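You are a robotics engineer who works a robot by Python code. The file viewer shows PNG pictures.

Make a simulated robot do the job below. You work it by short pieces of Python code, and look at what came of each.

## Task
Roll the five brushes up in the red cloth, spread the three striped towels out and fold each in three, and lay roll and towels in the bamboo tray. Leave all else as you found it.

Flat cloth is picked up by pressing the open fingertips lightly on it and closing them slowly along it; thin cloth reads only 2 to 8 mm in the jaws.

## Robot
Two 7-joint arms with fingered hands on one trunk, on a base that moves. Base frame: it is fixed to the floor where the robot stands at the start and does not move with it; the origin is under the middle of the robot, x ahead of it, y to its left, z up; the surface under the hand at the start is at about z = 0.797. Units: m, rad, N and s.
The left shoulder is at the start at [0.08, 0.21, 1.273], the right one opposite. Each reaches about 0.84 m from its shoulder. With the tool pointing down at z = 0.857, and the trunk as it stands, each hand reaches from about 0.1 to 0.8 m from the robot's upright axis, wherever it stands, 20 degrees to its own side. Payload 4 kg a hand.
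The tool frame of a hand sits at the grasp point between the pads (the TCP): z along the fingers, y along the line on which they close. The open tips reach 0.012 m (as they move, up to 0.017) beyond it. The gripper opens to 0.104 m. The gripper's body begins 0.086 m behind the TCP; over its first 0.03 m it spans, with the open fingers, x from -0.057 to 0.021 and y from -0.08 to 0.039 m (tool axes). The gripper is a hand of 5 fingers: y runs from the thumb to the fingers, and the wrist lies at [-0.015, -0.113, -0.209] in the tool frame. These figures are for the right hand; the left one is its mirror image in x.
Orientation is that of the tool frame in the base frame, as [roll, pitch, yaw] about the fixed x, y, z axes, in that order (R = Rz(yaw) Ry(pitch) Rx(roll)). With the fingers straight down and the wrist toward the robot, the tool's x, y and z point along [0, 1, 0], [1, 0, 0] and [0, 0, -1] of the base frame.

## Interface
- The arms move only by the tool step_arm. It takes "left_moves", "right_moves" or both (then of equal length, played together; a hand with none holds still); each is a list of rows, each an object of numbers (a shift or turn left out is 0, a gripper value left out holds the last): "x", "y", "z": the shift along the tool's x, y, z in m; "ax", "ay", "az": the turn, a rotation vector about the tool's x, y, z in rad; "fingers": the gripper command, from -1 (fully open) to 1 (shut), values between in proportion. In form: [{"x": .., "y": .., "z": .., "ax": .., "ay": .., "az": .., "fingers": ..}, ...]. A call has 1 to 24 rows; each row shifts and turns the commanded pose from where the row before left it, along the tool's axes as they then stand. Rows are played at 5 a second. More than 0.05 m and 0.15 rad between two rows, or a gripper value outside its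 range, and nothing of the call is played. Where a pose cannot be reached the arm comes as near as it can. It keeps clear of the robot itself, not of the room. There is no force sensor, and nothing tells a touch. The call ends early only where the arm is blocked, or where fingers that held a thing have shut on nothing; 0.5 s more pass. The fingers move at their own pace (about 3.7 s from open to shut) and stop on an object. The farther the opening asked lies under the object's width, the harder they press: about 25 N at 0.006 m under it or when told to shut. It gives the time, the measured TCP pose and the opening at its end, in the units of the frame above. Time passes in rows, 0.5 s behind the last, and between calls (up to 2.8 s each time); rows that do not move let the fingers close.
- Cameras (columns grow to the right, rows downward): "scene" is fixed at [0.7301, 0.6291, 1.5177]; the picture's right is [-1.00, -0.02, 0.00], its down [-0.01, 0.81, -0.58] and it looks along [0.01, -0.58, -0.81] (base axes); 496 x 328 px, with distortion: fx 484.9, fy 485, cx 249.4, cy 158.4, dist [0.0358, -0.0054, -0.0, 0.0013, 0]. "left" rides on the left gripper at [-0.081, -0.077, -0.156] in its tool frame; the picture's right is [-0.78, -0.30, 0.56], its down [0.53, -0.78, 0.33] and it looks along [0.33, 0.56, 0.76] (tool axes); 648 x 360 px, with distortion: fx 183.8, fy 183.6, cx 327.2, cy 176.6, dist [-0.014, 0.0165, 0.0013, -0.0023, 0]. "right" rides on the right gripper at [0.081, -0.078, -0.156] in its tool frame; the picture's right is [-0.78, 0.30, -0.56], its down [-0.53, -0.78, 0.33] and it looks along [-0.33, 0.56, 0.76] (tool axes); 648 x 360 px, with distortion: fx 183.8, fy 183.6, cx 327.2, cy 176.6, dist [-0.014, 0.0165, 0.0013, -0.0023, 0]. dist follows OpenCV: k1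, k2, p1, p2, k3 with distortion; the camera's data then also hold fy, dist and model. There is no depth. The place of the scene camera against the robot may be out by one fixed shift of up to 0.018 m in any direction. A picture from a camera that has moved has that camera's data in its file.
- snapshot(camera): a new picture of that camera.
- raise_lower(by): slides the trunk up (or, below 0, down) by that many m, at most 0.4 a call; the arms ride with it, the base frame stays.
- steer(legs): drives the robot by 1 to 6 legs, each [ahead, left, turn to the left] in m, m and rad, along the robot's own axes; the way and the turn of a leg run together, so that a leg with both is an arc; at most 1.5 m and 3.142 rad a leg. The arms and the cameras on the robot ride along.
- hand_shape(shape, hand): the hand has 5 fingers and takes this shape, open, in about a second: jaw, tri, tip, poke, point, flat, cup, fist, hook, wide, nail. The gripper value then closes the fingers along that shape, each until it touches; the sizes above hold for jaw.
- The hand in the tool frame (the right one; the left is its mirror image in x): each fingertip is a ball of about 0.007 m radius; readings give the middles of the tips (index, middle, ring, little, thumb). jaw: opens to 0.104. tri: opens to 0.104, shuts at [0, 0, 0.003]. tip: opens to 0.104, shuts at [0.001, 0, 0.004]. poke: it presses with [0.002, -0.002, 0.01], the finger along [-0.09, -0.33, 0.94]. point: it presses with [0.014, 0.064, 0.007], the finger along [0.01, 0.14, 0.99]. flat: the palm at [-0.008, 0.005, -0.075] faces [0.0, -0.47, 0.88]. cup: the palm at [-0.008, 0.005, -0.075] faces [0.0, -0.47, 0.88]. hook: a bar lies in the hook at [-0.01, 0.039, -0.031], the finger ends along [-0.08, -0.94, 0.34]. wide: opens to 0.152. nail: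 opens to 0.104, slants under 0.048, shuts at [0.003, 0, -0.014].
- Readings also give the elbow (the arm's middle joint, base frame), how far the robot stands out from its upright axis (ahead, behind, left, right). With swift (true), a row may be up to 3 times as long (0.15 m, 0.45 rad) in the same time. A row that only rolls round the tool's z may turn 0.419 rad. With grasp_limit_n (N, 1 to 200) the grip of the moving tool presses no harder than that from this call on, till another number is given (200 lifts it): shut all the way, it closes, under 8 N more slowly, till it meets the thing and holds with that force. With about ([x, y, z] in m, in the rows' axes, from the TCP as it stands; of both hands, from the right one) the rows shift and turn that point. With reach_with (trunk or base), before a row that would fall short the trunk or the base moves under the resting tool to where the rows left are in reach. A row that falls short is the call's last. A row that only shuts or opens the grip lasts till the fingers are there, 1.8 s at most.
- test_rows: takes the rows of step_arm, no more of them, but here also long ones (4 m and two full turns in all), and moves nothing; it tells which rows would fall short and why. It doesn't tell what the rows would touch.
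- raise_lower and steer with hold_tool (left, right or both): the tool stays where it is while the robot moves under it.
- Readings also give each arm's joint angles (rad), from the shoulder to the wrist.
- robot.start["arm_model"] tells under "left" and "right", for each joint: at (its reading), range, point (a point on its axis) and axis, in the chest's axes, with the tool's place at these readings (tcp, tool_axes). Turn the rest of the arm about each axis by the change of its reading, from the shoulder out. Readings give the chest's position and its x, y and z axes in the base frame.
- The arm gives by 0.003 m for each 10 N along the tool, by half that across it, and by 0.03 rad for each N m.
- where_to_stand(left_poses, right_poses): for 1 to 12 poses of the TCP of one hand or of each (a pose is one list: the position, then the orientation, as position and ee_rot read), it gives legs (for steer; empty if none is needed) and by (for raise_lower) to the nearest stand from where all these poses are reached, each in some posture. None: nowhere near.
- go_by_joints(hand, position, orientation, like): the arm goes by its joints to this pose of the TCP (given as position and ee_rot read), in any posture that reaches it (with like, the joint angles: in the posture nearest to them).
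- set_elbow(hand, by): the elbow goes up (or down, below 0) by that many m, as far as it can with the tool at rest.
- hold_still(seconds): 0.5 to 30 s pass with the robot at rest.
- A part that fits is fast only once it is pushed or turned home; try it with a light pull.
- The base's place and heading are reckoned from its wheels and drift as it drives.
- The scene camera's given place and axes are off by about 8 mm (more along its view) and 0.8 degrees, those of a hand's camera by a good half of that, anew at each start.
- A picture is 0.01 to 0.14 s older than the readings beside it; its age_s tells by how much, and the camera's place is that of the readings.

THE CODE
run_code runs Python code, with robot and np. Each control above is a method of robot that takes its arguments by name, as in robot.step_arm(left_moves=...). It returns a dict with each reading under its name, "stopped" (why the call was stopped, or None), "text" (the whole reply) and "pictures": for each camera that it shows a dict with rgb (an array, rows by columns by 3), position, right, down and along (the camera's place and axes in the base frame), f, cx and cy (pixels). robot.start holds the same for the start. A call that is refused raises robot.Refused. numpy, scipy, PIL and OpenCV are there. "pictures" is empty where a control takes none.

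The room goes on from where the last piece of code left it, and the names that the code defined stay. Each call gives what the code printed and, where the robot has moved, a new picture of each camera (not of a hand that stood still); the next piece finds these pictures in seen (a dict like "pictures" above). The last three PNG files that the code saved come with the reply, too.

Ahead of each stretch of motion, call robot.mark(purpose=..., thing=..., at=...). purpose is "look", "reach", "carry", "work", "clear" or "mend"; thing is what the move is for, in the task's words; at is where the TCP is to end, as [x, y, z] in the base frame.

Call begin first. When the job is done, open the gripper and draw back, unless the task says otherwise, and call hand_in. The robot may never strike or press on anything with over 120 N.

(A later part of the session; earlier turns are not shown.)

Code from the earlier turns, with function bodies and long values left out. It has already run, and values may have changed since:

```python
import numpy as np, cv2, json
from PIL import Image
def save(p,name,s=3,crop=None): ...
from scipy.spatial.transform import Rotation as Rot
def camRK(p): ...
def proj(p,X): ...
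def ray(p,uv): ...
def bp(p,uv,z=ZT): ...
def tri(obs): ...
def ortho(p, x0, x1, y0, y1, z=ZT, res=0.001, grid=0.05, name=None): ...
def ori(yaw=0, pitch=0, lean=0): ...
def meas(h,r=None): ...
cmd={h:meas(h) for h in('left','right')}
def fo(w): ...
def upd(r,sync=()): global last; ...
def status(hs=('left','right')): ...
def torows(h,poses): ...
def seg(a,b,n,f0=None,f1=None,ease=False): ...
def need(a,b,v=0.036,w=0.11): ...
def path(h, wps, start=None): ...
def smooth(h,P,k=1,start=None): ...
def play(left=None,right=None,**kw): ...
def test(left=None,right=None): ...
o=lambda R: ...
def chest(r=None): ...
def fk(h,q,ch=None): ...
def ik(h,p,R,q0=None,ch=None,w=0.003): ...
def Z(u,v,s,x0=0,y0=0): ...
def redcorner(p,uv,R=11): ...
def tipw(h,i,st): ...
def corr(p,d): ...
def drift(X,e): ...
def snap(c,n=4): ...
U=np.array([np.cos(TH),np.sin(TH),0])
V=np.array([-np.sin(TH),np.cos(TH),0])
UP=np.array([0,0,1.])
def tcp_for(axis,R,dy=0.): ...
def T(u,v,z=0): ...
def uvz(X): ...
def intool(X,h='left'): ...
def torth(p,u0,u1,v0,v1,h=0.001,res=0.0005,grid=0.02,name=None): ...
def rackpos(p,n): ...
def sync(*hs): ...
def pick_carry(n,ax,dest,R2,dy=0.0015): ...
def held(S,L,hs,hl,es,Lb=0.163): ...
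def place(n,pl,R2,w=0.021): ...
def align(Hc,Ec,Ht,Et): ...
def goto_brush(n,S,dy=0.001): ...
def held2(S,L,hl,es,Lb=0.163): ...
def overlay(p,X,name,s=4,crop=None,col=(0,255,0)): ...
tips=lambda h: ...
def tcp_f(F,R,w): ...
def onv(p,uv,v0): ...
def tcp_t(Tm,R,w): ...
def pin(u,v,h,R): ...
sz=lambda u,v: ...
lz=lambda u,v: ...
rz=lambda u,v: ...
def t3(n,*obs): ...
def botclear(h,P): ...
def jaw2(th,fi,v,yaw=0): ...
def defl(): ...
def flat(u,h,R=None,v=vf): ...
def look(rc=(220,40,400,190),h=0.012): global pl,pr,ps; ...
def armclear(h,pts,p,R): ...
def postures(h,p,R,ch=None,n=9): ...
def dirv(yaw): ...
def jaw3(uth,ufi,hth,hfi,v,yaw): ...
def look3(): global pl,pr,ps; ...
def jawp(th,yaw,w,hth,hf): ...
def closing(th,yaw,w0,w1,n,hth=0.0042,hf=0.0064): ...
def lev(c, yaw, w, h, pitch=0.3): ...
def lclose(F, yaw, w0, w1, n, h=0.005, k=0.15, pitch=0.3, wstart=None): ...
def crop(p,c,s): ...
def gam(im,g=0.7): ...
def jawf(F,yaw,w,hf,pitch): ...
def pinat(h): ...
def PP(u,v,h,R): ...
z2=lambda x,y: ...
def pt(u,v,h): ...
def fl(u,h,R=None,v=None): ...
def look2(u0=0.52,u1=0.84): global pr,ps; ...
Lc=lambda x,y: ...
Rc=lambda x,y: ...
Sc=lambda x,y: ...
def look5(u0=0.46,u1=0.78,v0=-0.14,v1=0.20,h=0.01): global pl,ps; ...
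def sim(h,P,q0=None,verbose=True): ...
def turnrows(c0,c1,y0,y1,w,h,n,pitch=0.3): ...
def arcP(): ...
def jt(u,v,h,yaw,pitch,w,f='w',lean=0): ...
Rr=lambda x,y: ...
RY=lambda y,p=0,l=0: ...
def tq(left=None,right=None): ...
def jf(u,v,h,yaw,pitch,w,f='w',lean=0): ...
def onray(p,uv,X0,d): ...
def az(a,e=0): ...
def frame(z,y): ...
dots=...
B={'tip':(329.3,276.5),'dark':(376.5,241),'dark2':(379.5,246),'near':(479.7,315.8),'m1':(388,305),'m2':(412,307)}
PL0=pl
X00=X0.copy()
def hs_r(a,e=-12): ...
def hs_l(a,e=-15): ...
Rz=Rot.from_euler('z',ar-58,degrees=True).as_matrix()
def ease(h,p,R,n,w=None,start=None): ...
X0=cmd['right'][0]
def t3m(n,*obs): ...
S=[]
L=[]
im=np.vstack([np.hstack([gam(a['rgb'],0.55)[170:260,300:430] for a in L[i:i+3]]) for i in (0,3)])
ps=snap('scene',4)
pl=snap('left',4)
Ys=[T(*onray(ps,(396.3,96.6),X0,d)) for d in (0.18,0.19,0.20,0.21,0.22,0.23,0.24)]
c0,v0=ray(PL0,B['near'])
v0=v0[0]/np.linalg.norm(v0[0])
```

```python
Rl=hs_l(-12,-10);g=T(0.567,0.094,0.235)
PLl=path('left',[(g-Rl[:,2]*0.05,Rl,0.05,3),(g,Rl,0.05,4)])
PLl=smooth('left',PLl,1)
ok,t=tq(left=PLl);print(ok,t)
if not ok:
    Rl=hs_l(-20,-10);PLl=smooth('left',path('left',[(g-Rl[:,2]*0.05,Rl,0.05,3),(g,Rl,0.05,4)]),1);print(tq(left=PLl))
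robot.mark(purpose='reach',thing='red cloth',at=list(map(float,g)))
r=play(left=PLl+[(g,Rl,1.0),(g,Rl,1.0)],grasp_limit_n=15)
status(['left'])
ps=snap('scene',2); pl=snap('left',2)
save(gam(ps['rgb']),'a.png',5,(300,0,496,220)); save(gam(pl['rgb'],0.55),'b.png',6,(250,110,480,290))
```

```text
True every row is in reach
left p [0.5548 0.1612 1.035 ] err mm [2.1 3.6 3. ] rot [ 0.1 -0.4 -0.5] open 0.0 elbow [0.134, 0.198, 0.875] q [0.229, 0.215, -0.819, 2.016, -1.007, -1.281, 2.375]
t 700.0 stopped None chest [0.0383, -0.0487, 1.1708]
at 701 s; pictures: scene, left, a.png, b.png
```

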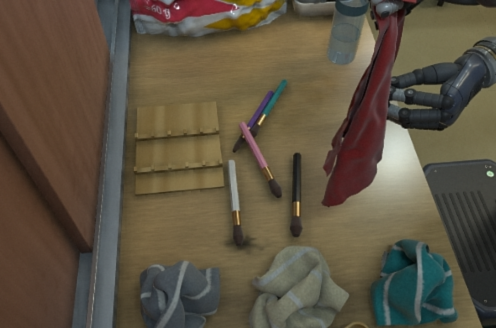

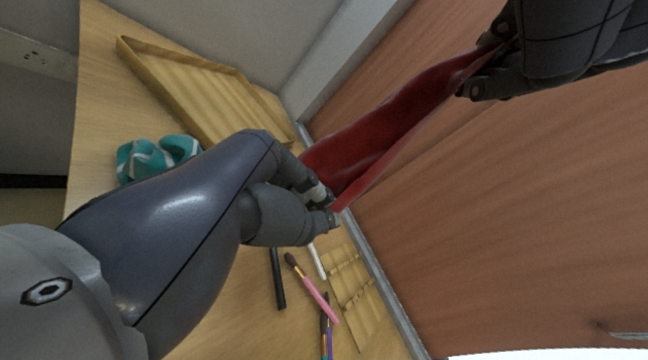

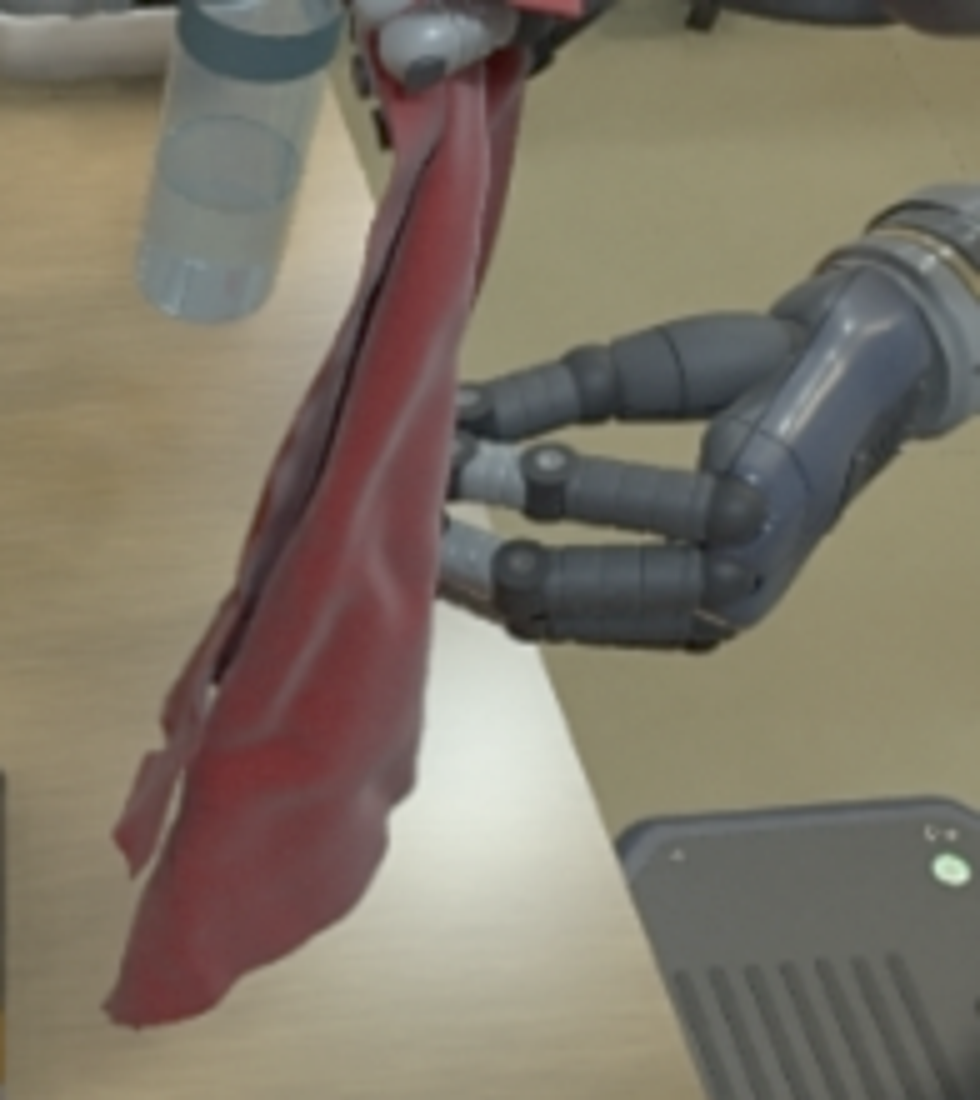

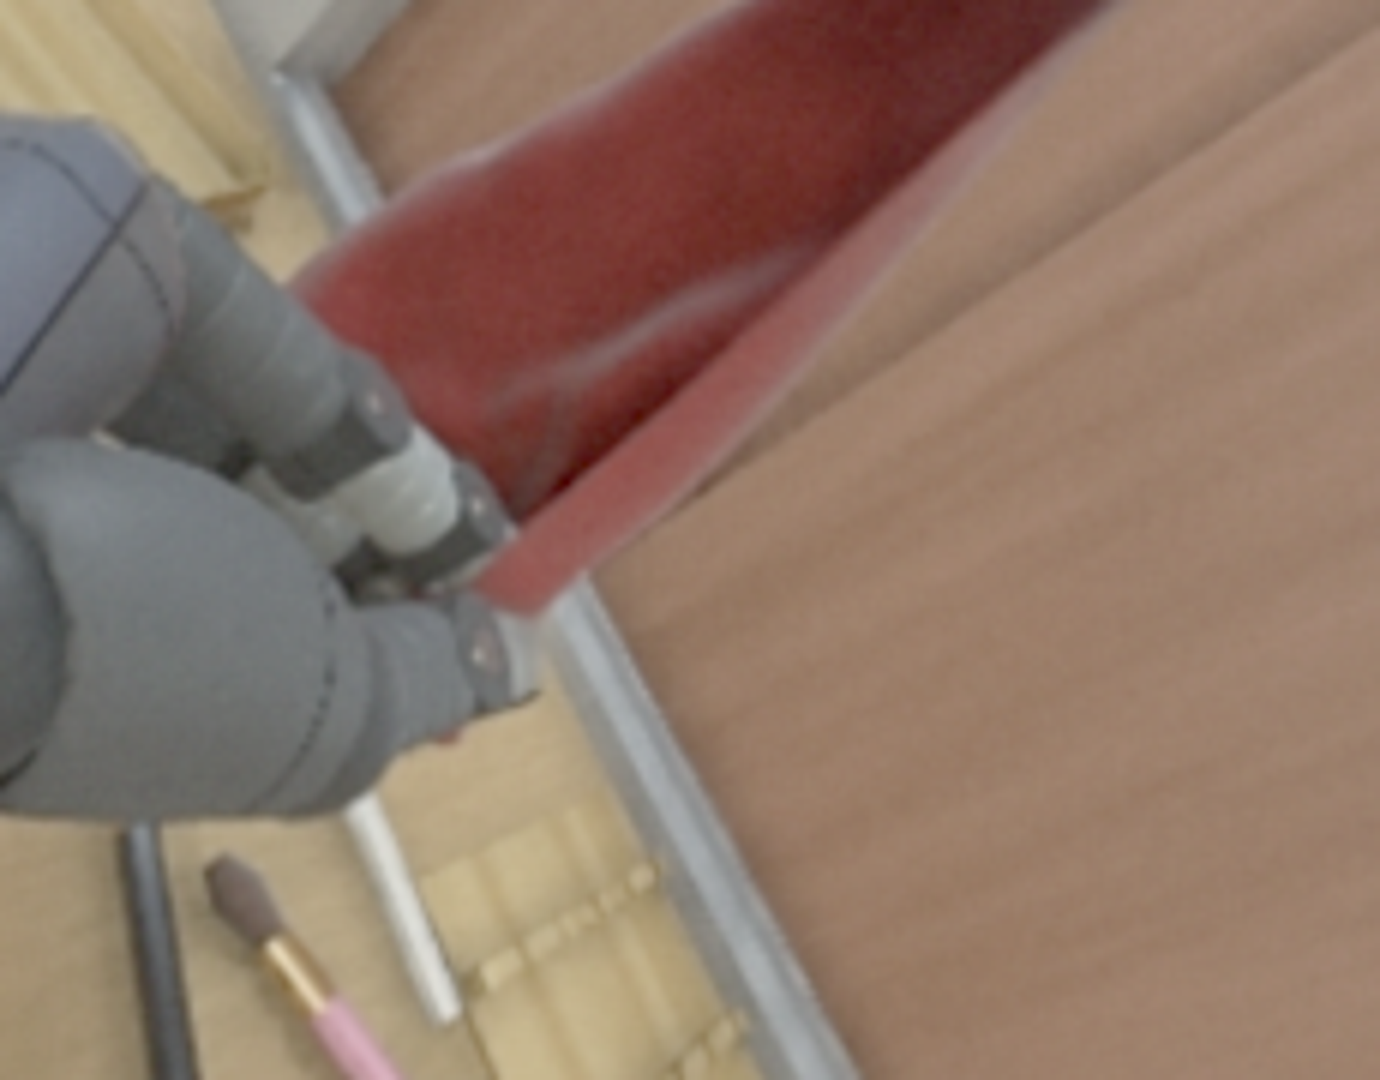

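```python
def slerpR(a,b,s): return Rot.from_rotvec(Rot.from_matrix(b@a.T).as_rotvec()*s).as_matrix()@a
def sm(s): return 0.5*s+0.5*(3*s*s-2*s**3)
def stretch(mid1,span1,Rl1,Rr1,n=16,bulge=0.6,d1=None,lift=0.0):
    pl0,Rl0=cmd['left'];pr0,Rr0=cmd['right'];m0=(pl0+pr0)/2;d0=pr0-pl0;s0=np.linalg.norm(d0);d0=d0/s0
    d1=-V if d1 is None else d1;L=[];R=[]
    for i in range(1,n+1):
        s=sm(i/n);d=d0*(1-s)+d1*s+U*bulge*s*(1-s)*2;d/=np.linalg.norm(d)
        sp=s0+(span1-s0)*s-0.03*s*(1-s)*2;m=m0+(mid1-m0)*s+UP*lift*4*s*(1-s)
        L.append((m-d*sp/2,slerpR(Rl0,Rl1,s),None));R.append((m+d*sp/2,slerpR(Rr0,Rr1,s),None))
    return L,R
print(np.linalg.norm(meas('left')[0]-meas('right')[0]))
for (al,el,ar,er) in ((-60,-35,50,-35),(-55,-25,55,-25),(-50,-40,40,-40)):
    Rl1=hs_l(al,el);Rr1=hs_r(ar,er)
    L,R=stretch(T(0.50,0.03,0.35),0.194,Rl1,Rr1,16,0.5,lift=0.01)
    print((al,el,ar,er),tq(left=L,right=R));q=sim('right',R);ql=sim('left',L)
    wp=[(0.41,0.31),(0.41,0.22),(0.50,0.15),(0.60,0.08),(0.65,0.05)]
    L2=path('left',[(T(u,0.127,h),Rl1,None,3) for u,h in wp],start=L[-1][:2]);R2=path('right',[(T(u,-0.067,h),Rr1,None,3) for u,h in wp],start=R[-1][:2])
    print(tq(left=L+L2,right=R+R2));sim('right',R2,q);sim('left',L2,ql)
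```

```text
0.19348152366569804
(-60, -35, 50, -35) (True, 'every row is in reach')
err 0.0000 bottle 0.152 margin 0.31 elbow_h 0.29 q [-1.56  1.36  1.04  2.18 -1.03 -1.24  0.53]
err 0.0000 bottle 0.249 margin 0.09 elbow_h 0.07 q [ 0.64  0.87 -0.32  2.22  0.79 -1.83  1.31]
(False, "left hand would fall short: row 15, 16, 17, 18 (row 15: the arm would meet the robot's body; short by 0.007 m and 0.0 rad; another posture of the arm reaches the last pose; with reach_with the robot looks for a place fro")
err 0.0001 bottle 0.044 margin 0.03 elbow_h 0.07 q [-1.09  0.46  1.01  1.46 -0.3  -0.61  1.08]
err 0.0052 bottle 0.349 margin 0.03 elbow_h 0.07 q [ 0.54  0.32 -0.45  1.47  0.65 -0.76  0.6 ]
(-55, -25, 55, -25) (True, 'every row is in reach')
err 0.0000 bottle 0.133 margin 0.29 elbow_h 0.25 q [-1.47  1.18  1.08  2.27 -0.64 -1.33  0.53]
err 0.0000 bottle 0.249 margin 0.08 elbow_h 0.07 q [ 0.68  0.7  -0.36  2.32  0.7  -1.65  1.38]
(False, "left hand would fall short: row 15, 16, 17, 18, 19 (row 15: the arm would meet the robot's body; short by 0.036 m and 0.0 rad; another posture of the arm reaches the last pose; with reach_with the robot looks for a place")
err 0.0021 bottle 0.021 margin 0.03 elbow_h 0.07 q [-1.02  0.36  0.99  1.42  0.17 -0.45  0.79]
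err 0.0160 bottle 0.350 margin 0.03 elbow_h 0.07 q [ 0.56  0.24 -0.45  1.45  0.8  -0.57  0.55]
(-50, -40, 40, -40) (True, 'every row is in reach')
err 0.0000 bottle 0.169 margin 0.22 elbow_h 0.29 q [-1.65  1.41  1.02  2.06 -1.39 -1.14  0.8 ]
err 0.0000 bottle 0.248 margin 0.03 elbow_h 0.07 q [ 0.59  0.99 -0.45  2.26  0.61 -1.98  1.5 ]
(False, "left hand would fall short: row 15, 16, 17, 18, 19, 20 (row 15: the arm would meet the robot's body; short by 0.023 m and 0.0 rad; another posture of the arm reaches the last pose; with reach_with the robot looks for a p")
err 0.0000 bottle 0.074 margin 0.03 elbow_h 0.08 q [-1.14  0.54  0.99  1.42 -0.75 -0.72  1.45]
err 0.0243 bottle 0.330 margin 0.03 elbow_h 0.07 q [ 0.8   0.39 -0.95  1.55  0.22 -0.75  1.23]
at 706 s; pictures: scene
```

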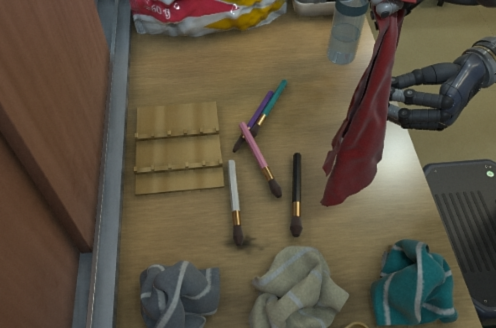

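```python
Rr1=hs_r(50,-40)
for (al,el) in ((-70,-35),(-80,-35),(-70,-50),(-80,-50),(-90,-45),(-60,-55),(-70,-62)):
    Rl1=hs_l(al,el)
    L,R=stretch(T(0.50,0.03,0.33),0.194,Rl1,Rr1,16,0.5,lift=0.02)
    wp=[(0.415,0.29),(0.415,0.22),(0.50,0.15),(0.60,0.08),(0.65,0.05)]
    L2=path('left',[(T(u,0.127,h),Rl1,None,3) for u,h in wp],start=L[-1][:2]);R2=path('right',[(T(u,-0.067,h),Rr1,None,3) for u,h in wp],start=R[-1][:2])
    print((al,el),tq(left=L+L2,right=R+R2))
```

```text
(-70, -35) (True, 'every row is in reach')
(-80, -35) (True, 'every row is in reach')
(-70, -50) (True, 'every row is in reach')
(-80, -50) (True, 'every row is in reach')
(-90, -45) (True, 'every row is in reach')
(-60, -55) (False, "left hand would fall short: row 17 (row 17: the arm would meet the robot's body; short by 0.012 m and 0.0 rad; another posture of the arm reaches the last pose; with reach_with the robot looks for a place from which the ")
(-70, -62) (True, 'every row is in reach')
at 710 s; pictures: scene
```

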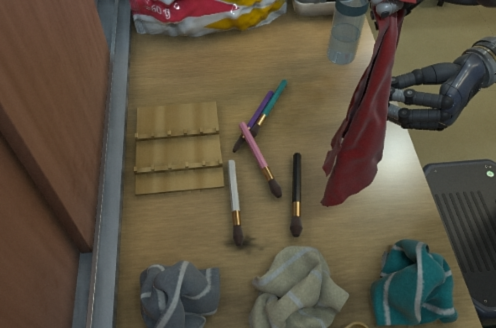

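```python
Rl1=hs_l(-72,-42);Rr1=hs_r(50,-40)
L,R=stretch(T(0.48,0.03,0.325),0.194,Rl1,Rr1,20,0.5,lift=0.025)
print(tq(left=L,right=R));sim('right',R)
robot.mark(purpose='work',thing='red cloth',at=list(map(float,L[-1][0])))
r=play(left=L,right=R)
status(['left','right'])
ps=snap('scene',2); pl=snap('left',2); pr=snap('right',2)
save(gam(ps['rgb']),'a.png',4,(280,0,496,240)); save(gam(pl['rgb'],0.6),'b.png',2);save(gam(pr['rgb'],0.6),'c.png',2)
```

```text
(True, 'every row is in reach')
err 0.0000 bottle 0.150 margin 0.21 elbow_h 0.29 q [-1.65  1.36  1.08  2.21 -1.13 -1.21  0.53]
left p [0.4639 0.183  1.1239] err mm [1.4 2.5 1.9] rot [-0.2 -0.3 -0.2] open 0.0 elbow [0.192, 0.381, 0.985] q [0.965, 0.956, -0.59, 2.173, 1.129, -1.665, 1.211]
right p [ 0.484  -0.0115  1.1216] err mm [-0.5  0.7 -0.4] rot [-0.1  0.1  0.2] open 0.0 elbow [0.055, 0.032, 1.11] q [-1.686, 1.395, 1.107, 2.217, -1.147, -1.169, 0.518]
t 717.5 stopped None chest [0.038, -0.0485, 1.1715]
at 718 s; pictures: scene, right, left, a.png, b.png, c.png
```

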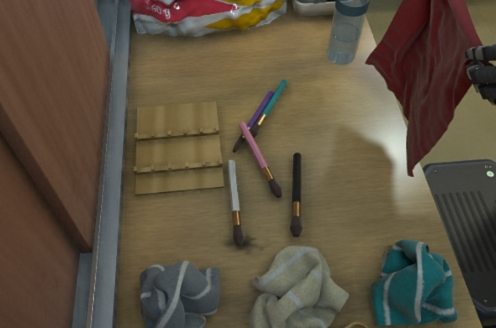

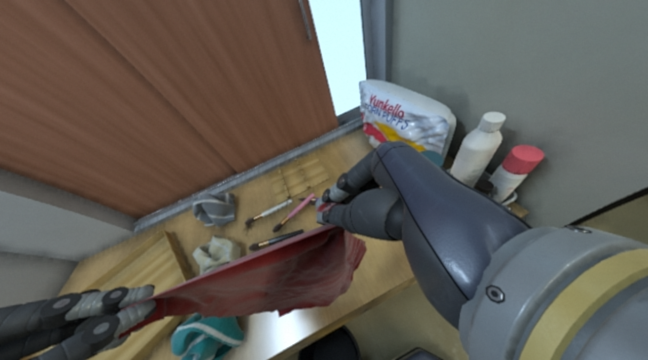

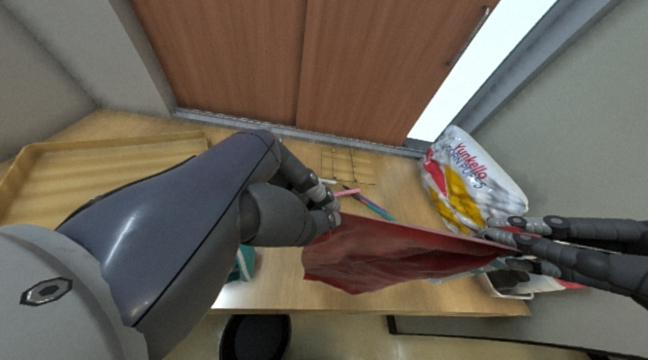

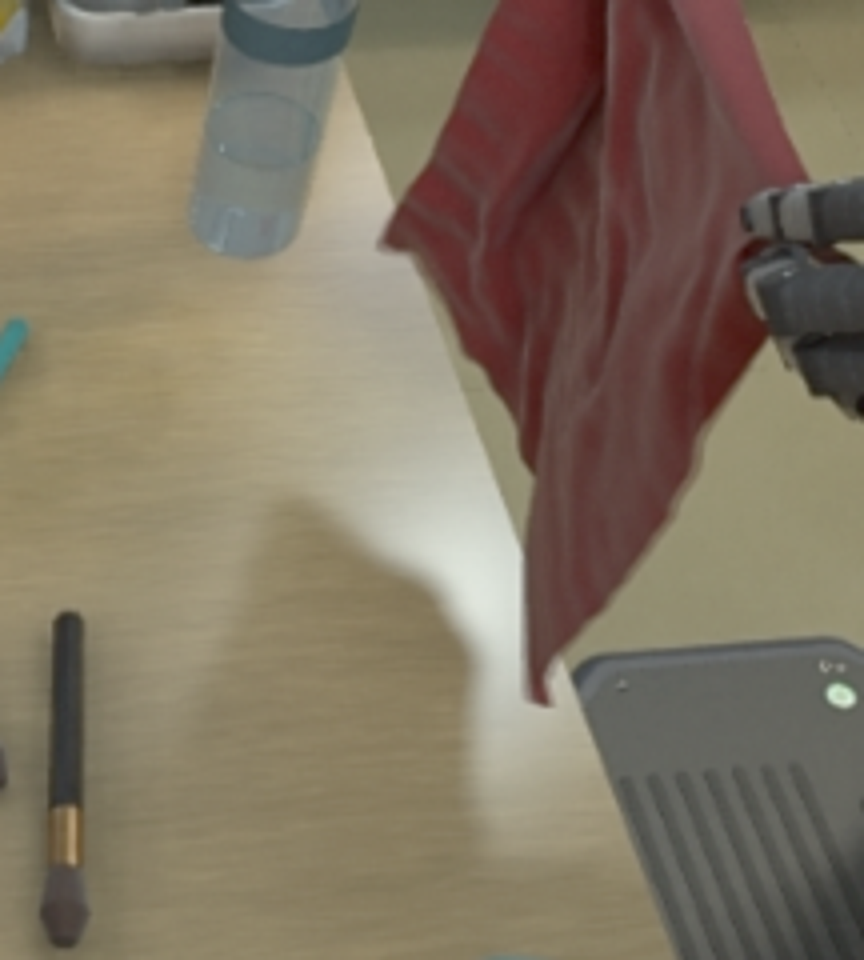

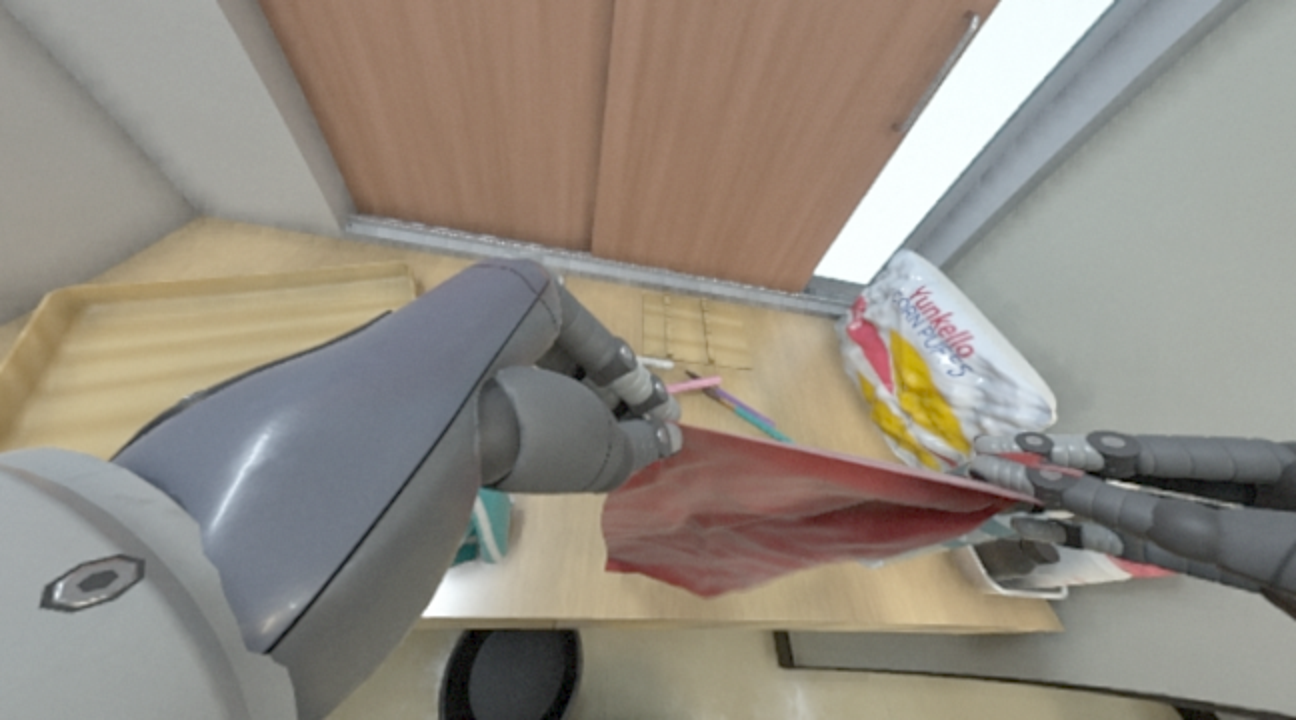

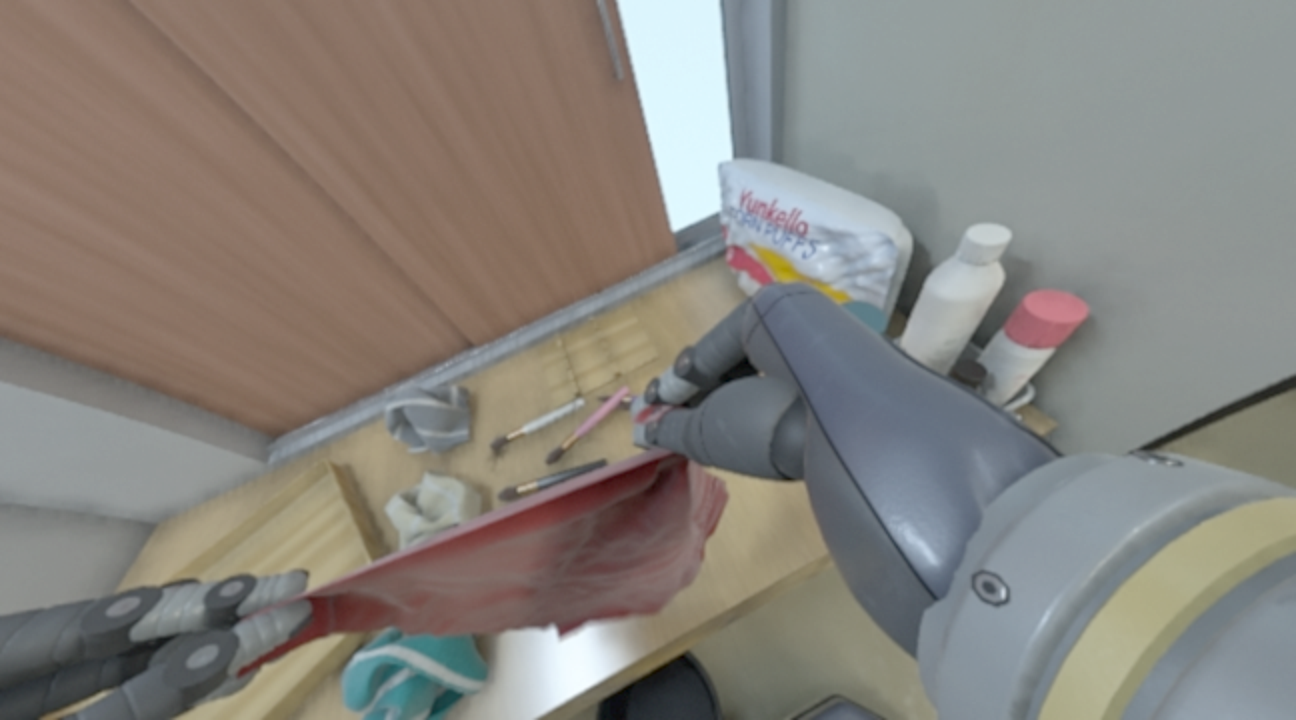

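```python
ps=snap('scene',3); pl=snap('left',3); pr=snap('right',3)
save(gam(ps['rgb']),'a.png',5,(350,0,496,200)); save(gam(pl['rgb'],0.6),'b.png',5,(280,190,560,320));save(gam(pr['rgb'],0.6),'c.png',5,(110,190,390,350))
```

```text
at 722 s; pictures: a.png, b.png, c.png
```

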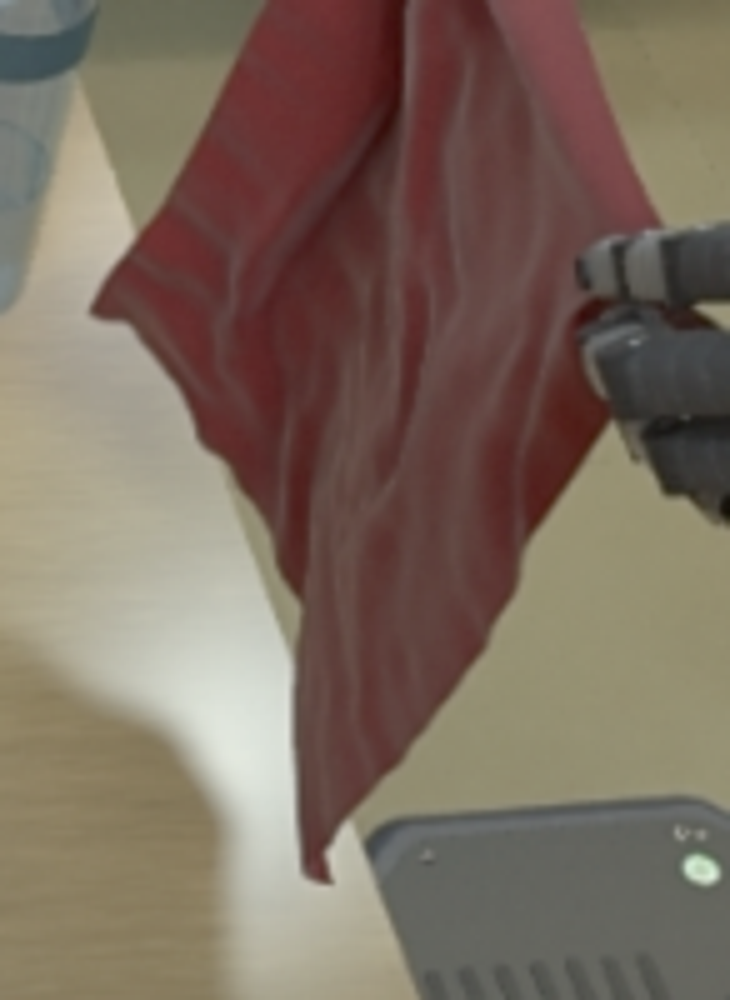

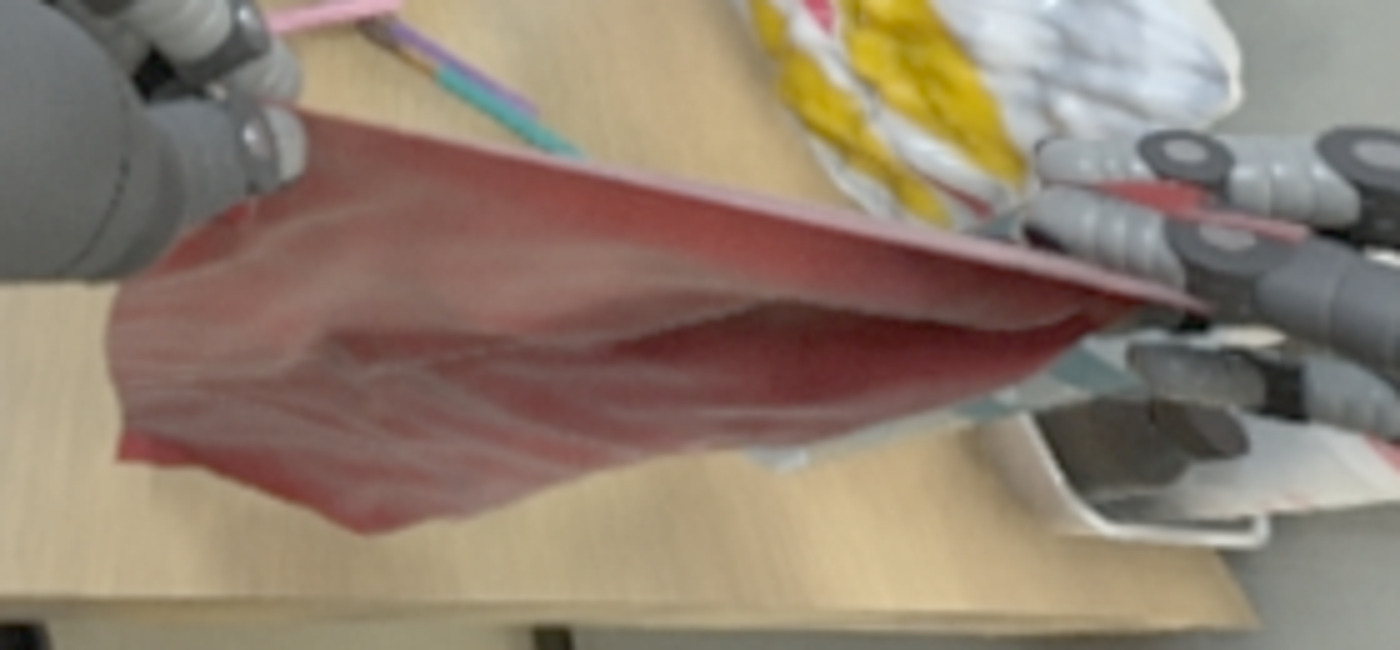

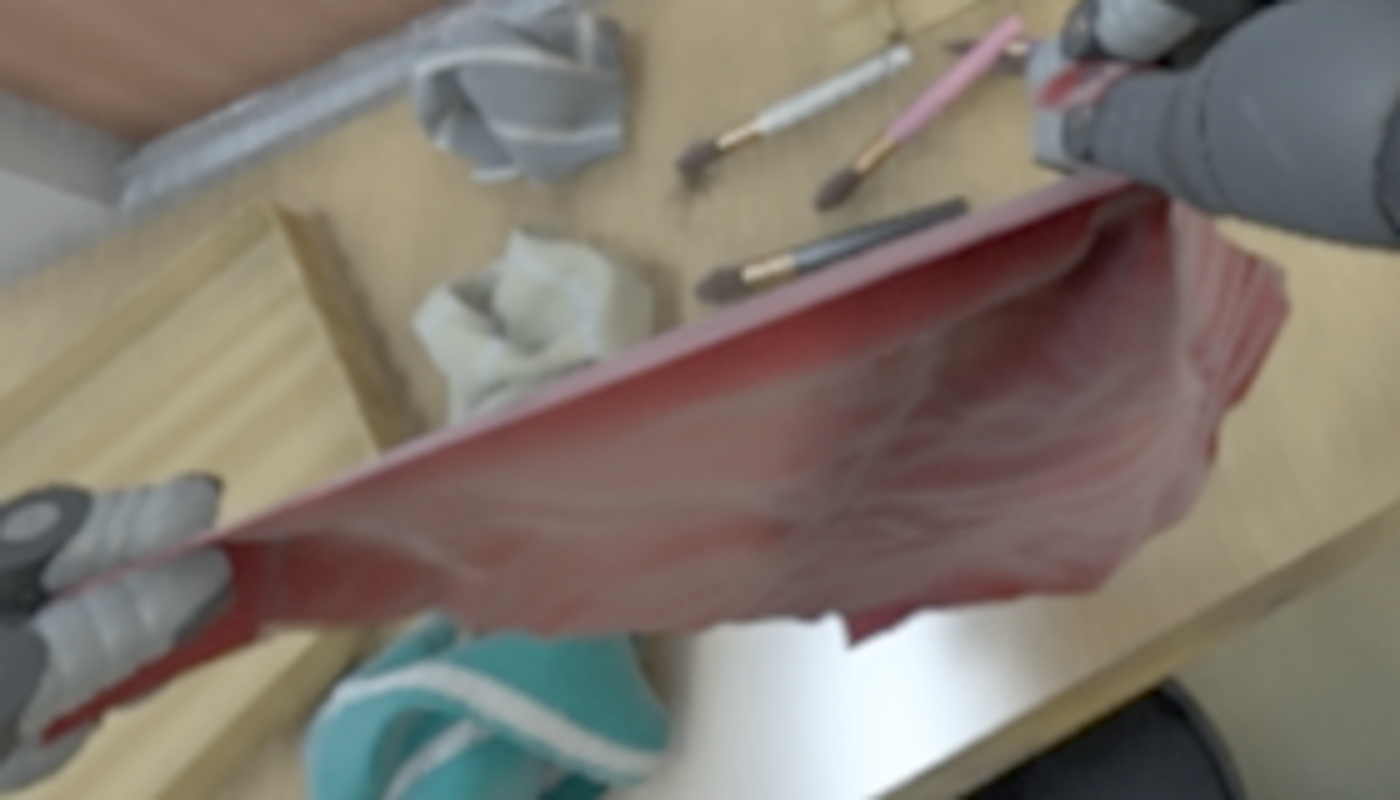

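```python
t3m('BL',(ps,(416.2,176.3)),(pl,(303.2,282.2)),(pr,(279.6,319.2)))
t3m('BR',(ps,(367.8,62.6)),(pr,(367.4,250.8)))
t3m('BR2',(ps,(367.8,62.6)),(pr,(366,243.5)))
t3m('mid',(pl,(352.5,296.5)),(pr,(329,308)))
for q in [(390,88),(406,116)]: print(onray(ps,q,T(0.48,0,0.325),0.26))
```

```text
BL [0.471 0.118 0.05 ] [0.9 2.2 1.5]
BR [ 0.503 -0.106  0.091] [5.8 5.8]
BR2 [ 0.51  -0.106  0.097] [0.9 0.9]
mid [0.448 0.016 0.05 ] [0.5 0.5]
[ 0.473 -0.062  0.073]
[0.459 0.001 0.066]
at 722 s; pictures: none, as the robot has not moved
```

```python
vl,vr=0.143,-0.047
wl=[(0.43,0.305,4),(0.415,0.27,2),(0.415,0.235,3),(0.45,0.228,2),(0.50,0.187,3),(0.55,0.137,3),(0.60,0.092,3),(0.635,0.062,4)]
wr=[(0.41,0.28,4),(0.39,0.24,2),(0.392,0.202,3),(0.44,0.196,2),(0.49,0.16,3),(0.53,0.12,3),(0.57,0.086,3),(0.60,0.06,4)]
L=smooth('left',path('left',[(T(u,vl,h),Rl1,None,n) for u,h,n in wl]),1);R=smooth('right',path('right',[(T(u,vr,h),Rr1,None,n) for u,h,n in wr]),1)
print([round(np.linalg.norm(a[0]-b[0]),3) for a,b in zip(L,R)])
ok,t=tq(left=L,right=R);print(ok,t);sim('right',R)
if ok:
    robot.mark(purpose='carry',thing='red cloth',at=list(map(float,L[-1][0])))
    r=play(left=L,right=R)
    status(['left','right'])
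    ps=snap('scene',2); pl=snap('left',2); pr=snap('right',2)
    save(gam(ps['rgb']),'a.png',4,(220,0,496,260)); save(gam(pl['rgb'],0.6),'b.png',2);save(gam(pr['rgb'],0.6),'c.png',2)
```

```text
[np.float64(0.193), np.float64(0.193), np.float64(0.193), np.float64(0.193), np.float64(0.193), np.float64(0.194), np.float64(0.194), np.float64(0.194), np.float64(0.194), np.float64(0.193), np.float64(0.193), np.float64(0.193), np.float64(0.192), np.float64(0.192), np.float64(0.192), np.float64(0.192), np.float64(0.192), np.float64(0.192), np.float64(0.192), np.float64(0.192), np.float64(0.193), np.float64(0.193), np.float64(0.193), np.float64(0.193)]
True every row is in reach
err 0.0000 bottle 0.077 margin 0.03 elbow_h 0.08 q [-1.28  0.38  1.    1.62 -0.48 -0.79  1.28]
left p [0.6176 0.2159 0.8601] err mm [2.9 1.9 1.1] rot [-0.1 -0.4 -0.4] open 0.0 elbow [0.156, 0.289, 0.904] q [0.857, 0.518, -0.826, 1.447, 0.897, -0.909, 0.48]
right p [0.6006 0.0231 0.857 ] err mm [-0.9  1.9  0. ] rot [-0.   0.   0.2] open 0.0 elbow [0.154, -0.178, 0.879] q [-1.082, 0.291, 0.709, 1.634, -0.48, -0.852, 1.422]
t 731.0 stopped None chest [0.0391, -0.0488, 1.1708]
at 732 s; pictures: scene, right, left, a.png, b.png, c.png
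```

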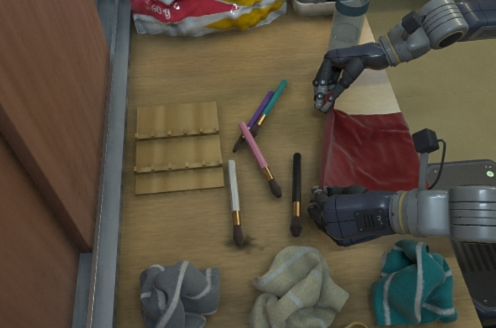

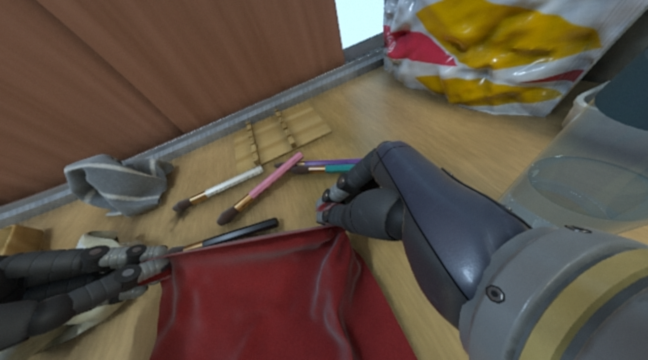

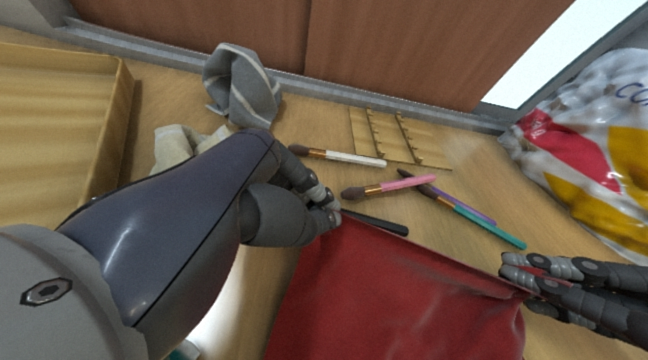

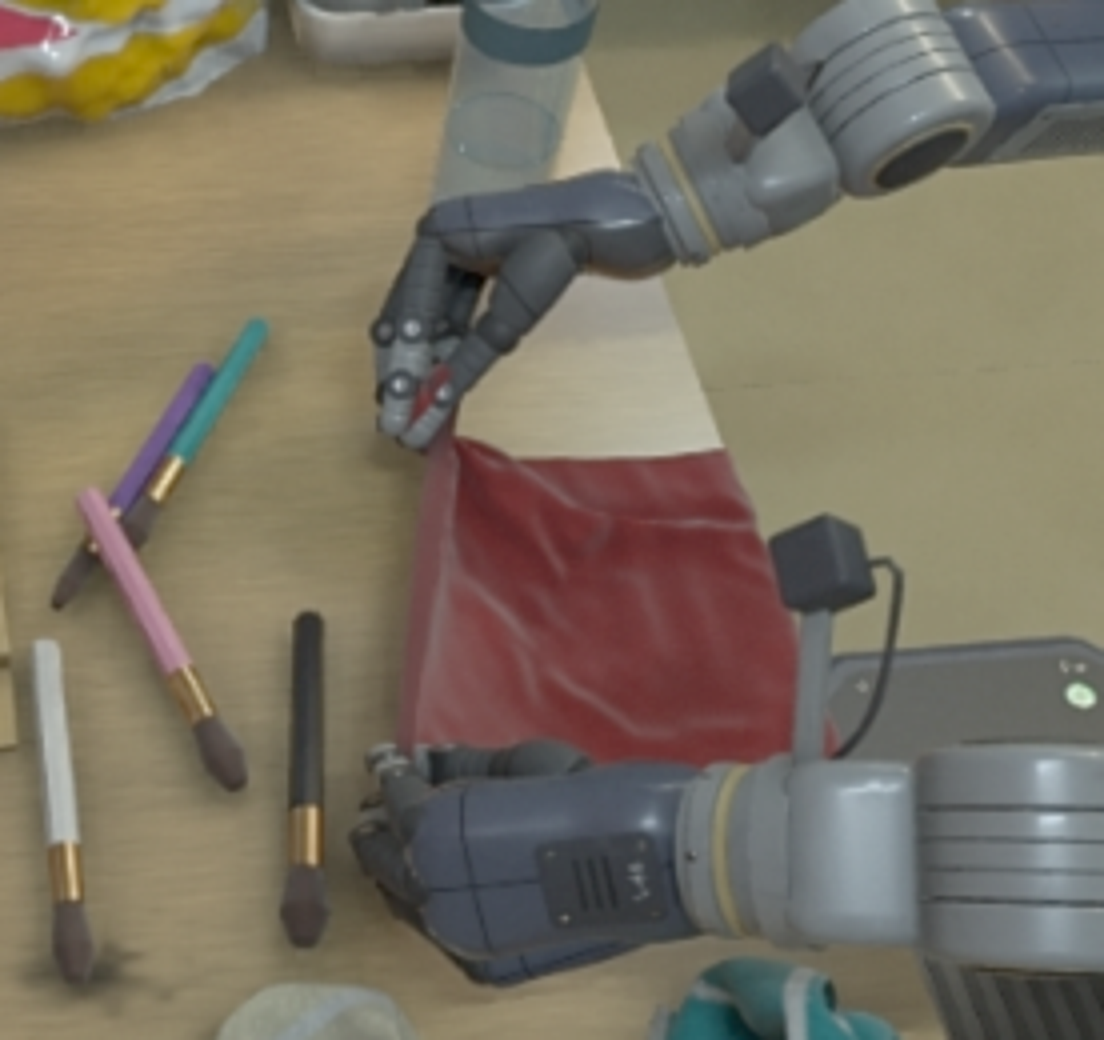

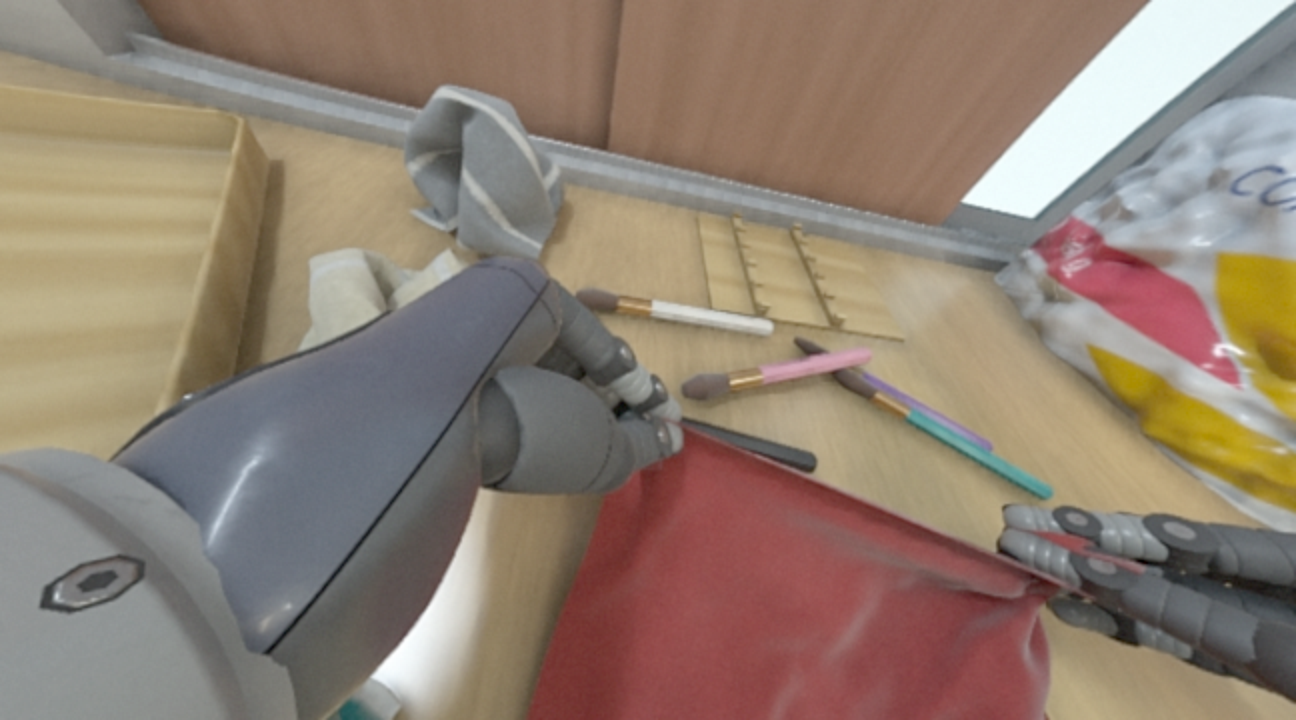

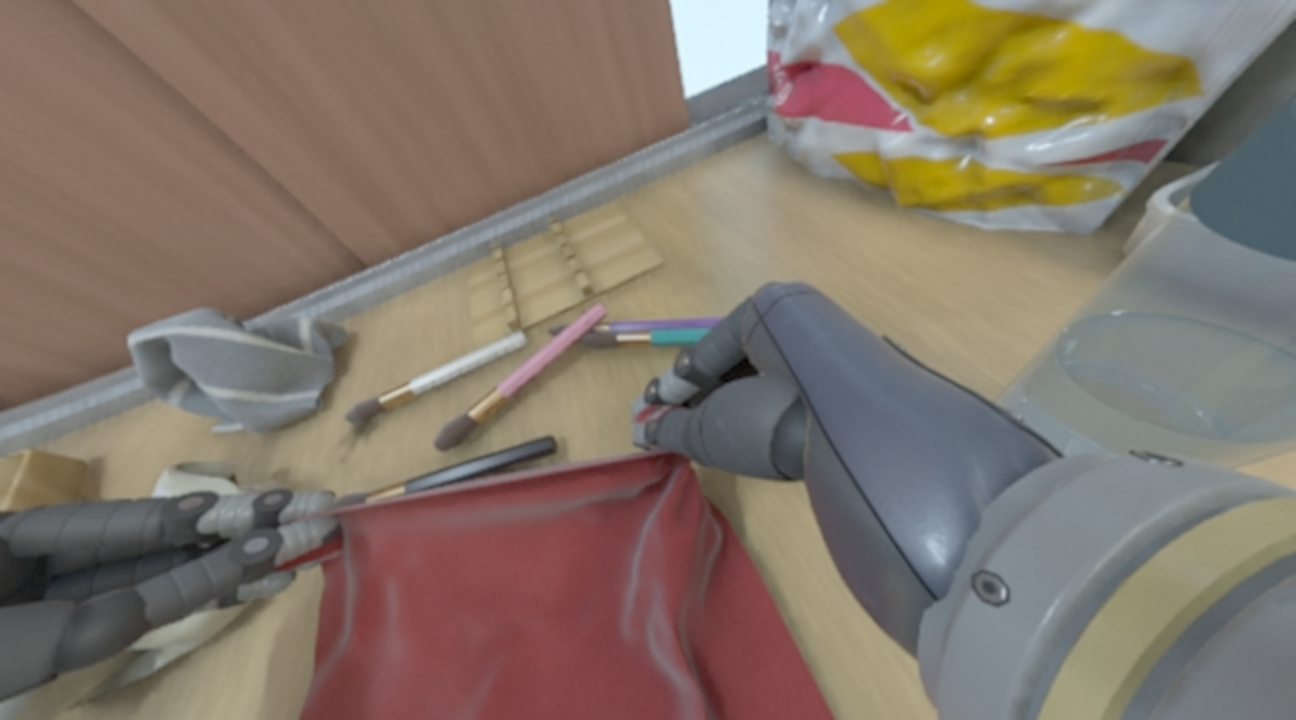

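```python
ps=snap('scene',4); pl=snap('left',3); pr=snap('right',3)
a=torth(ps,0.38,0.80,-0.20,0.24,h=0.002,res=0.0005);b=torth(pl,0.38,0.80,-0.20,0.24,h=0.002,res=0.0005);c=torth(pr,0.38,0.80,-0.20,0.24,h=0.002,res=0.0005)
Image.fromarray(gam(a)).save('a.png');Image.fromarray(gam(np.hstack([b,c]))).save('b.png')
save(gam(ps['rgb']),'c.png',8,(380,100,450,200))
```

```text
at 736 s; pictures: a.png, b.png, c.png
```

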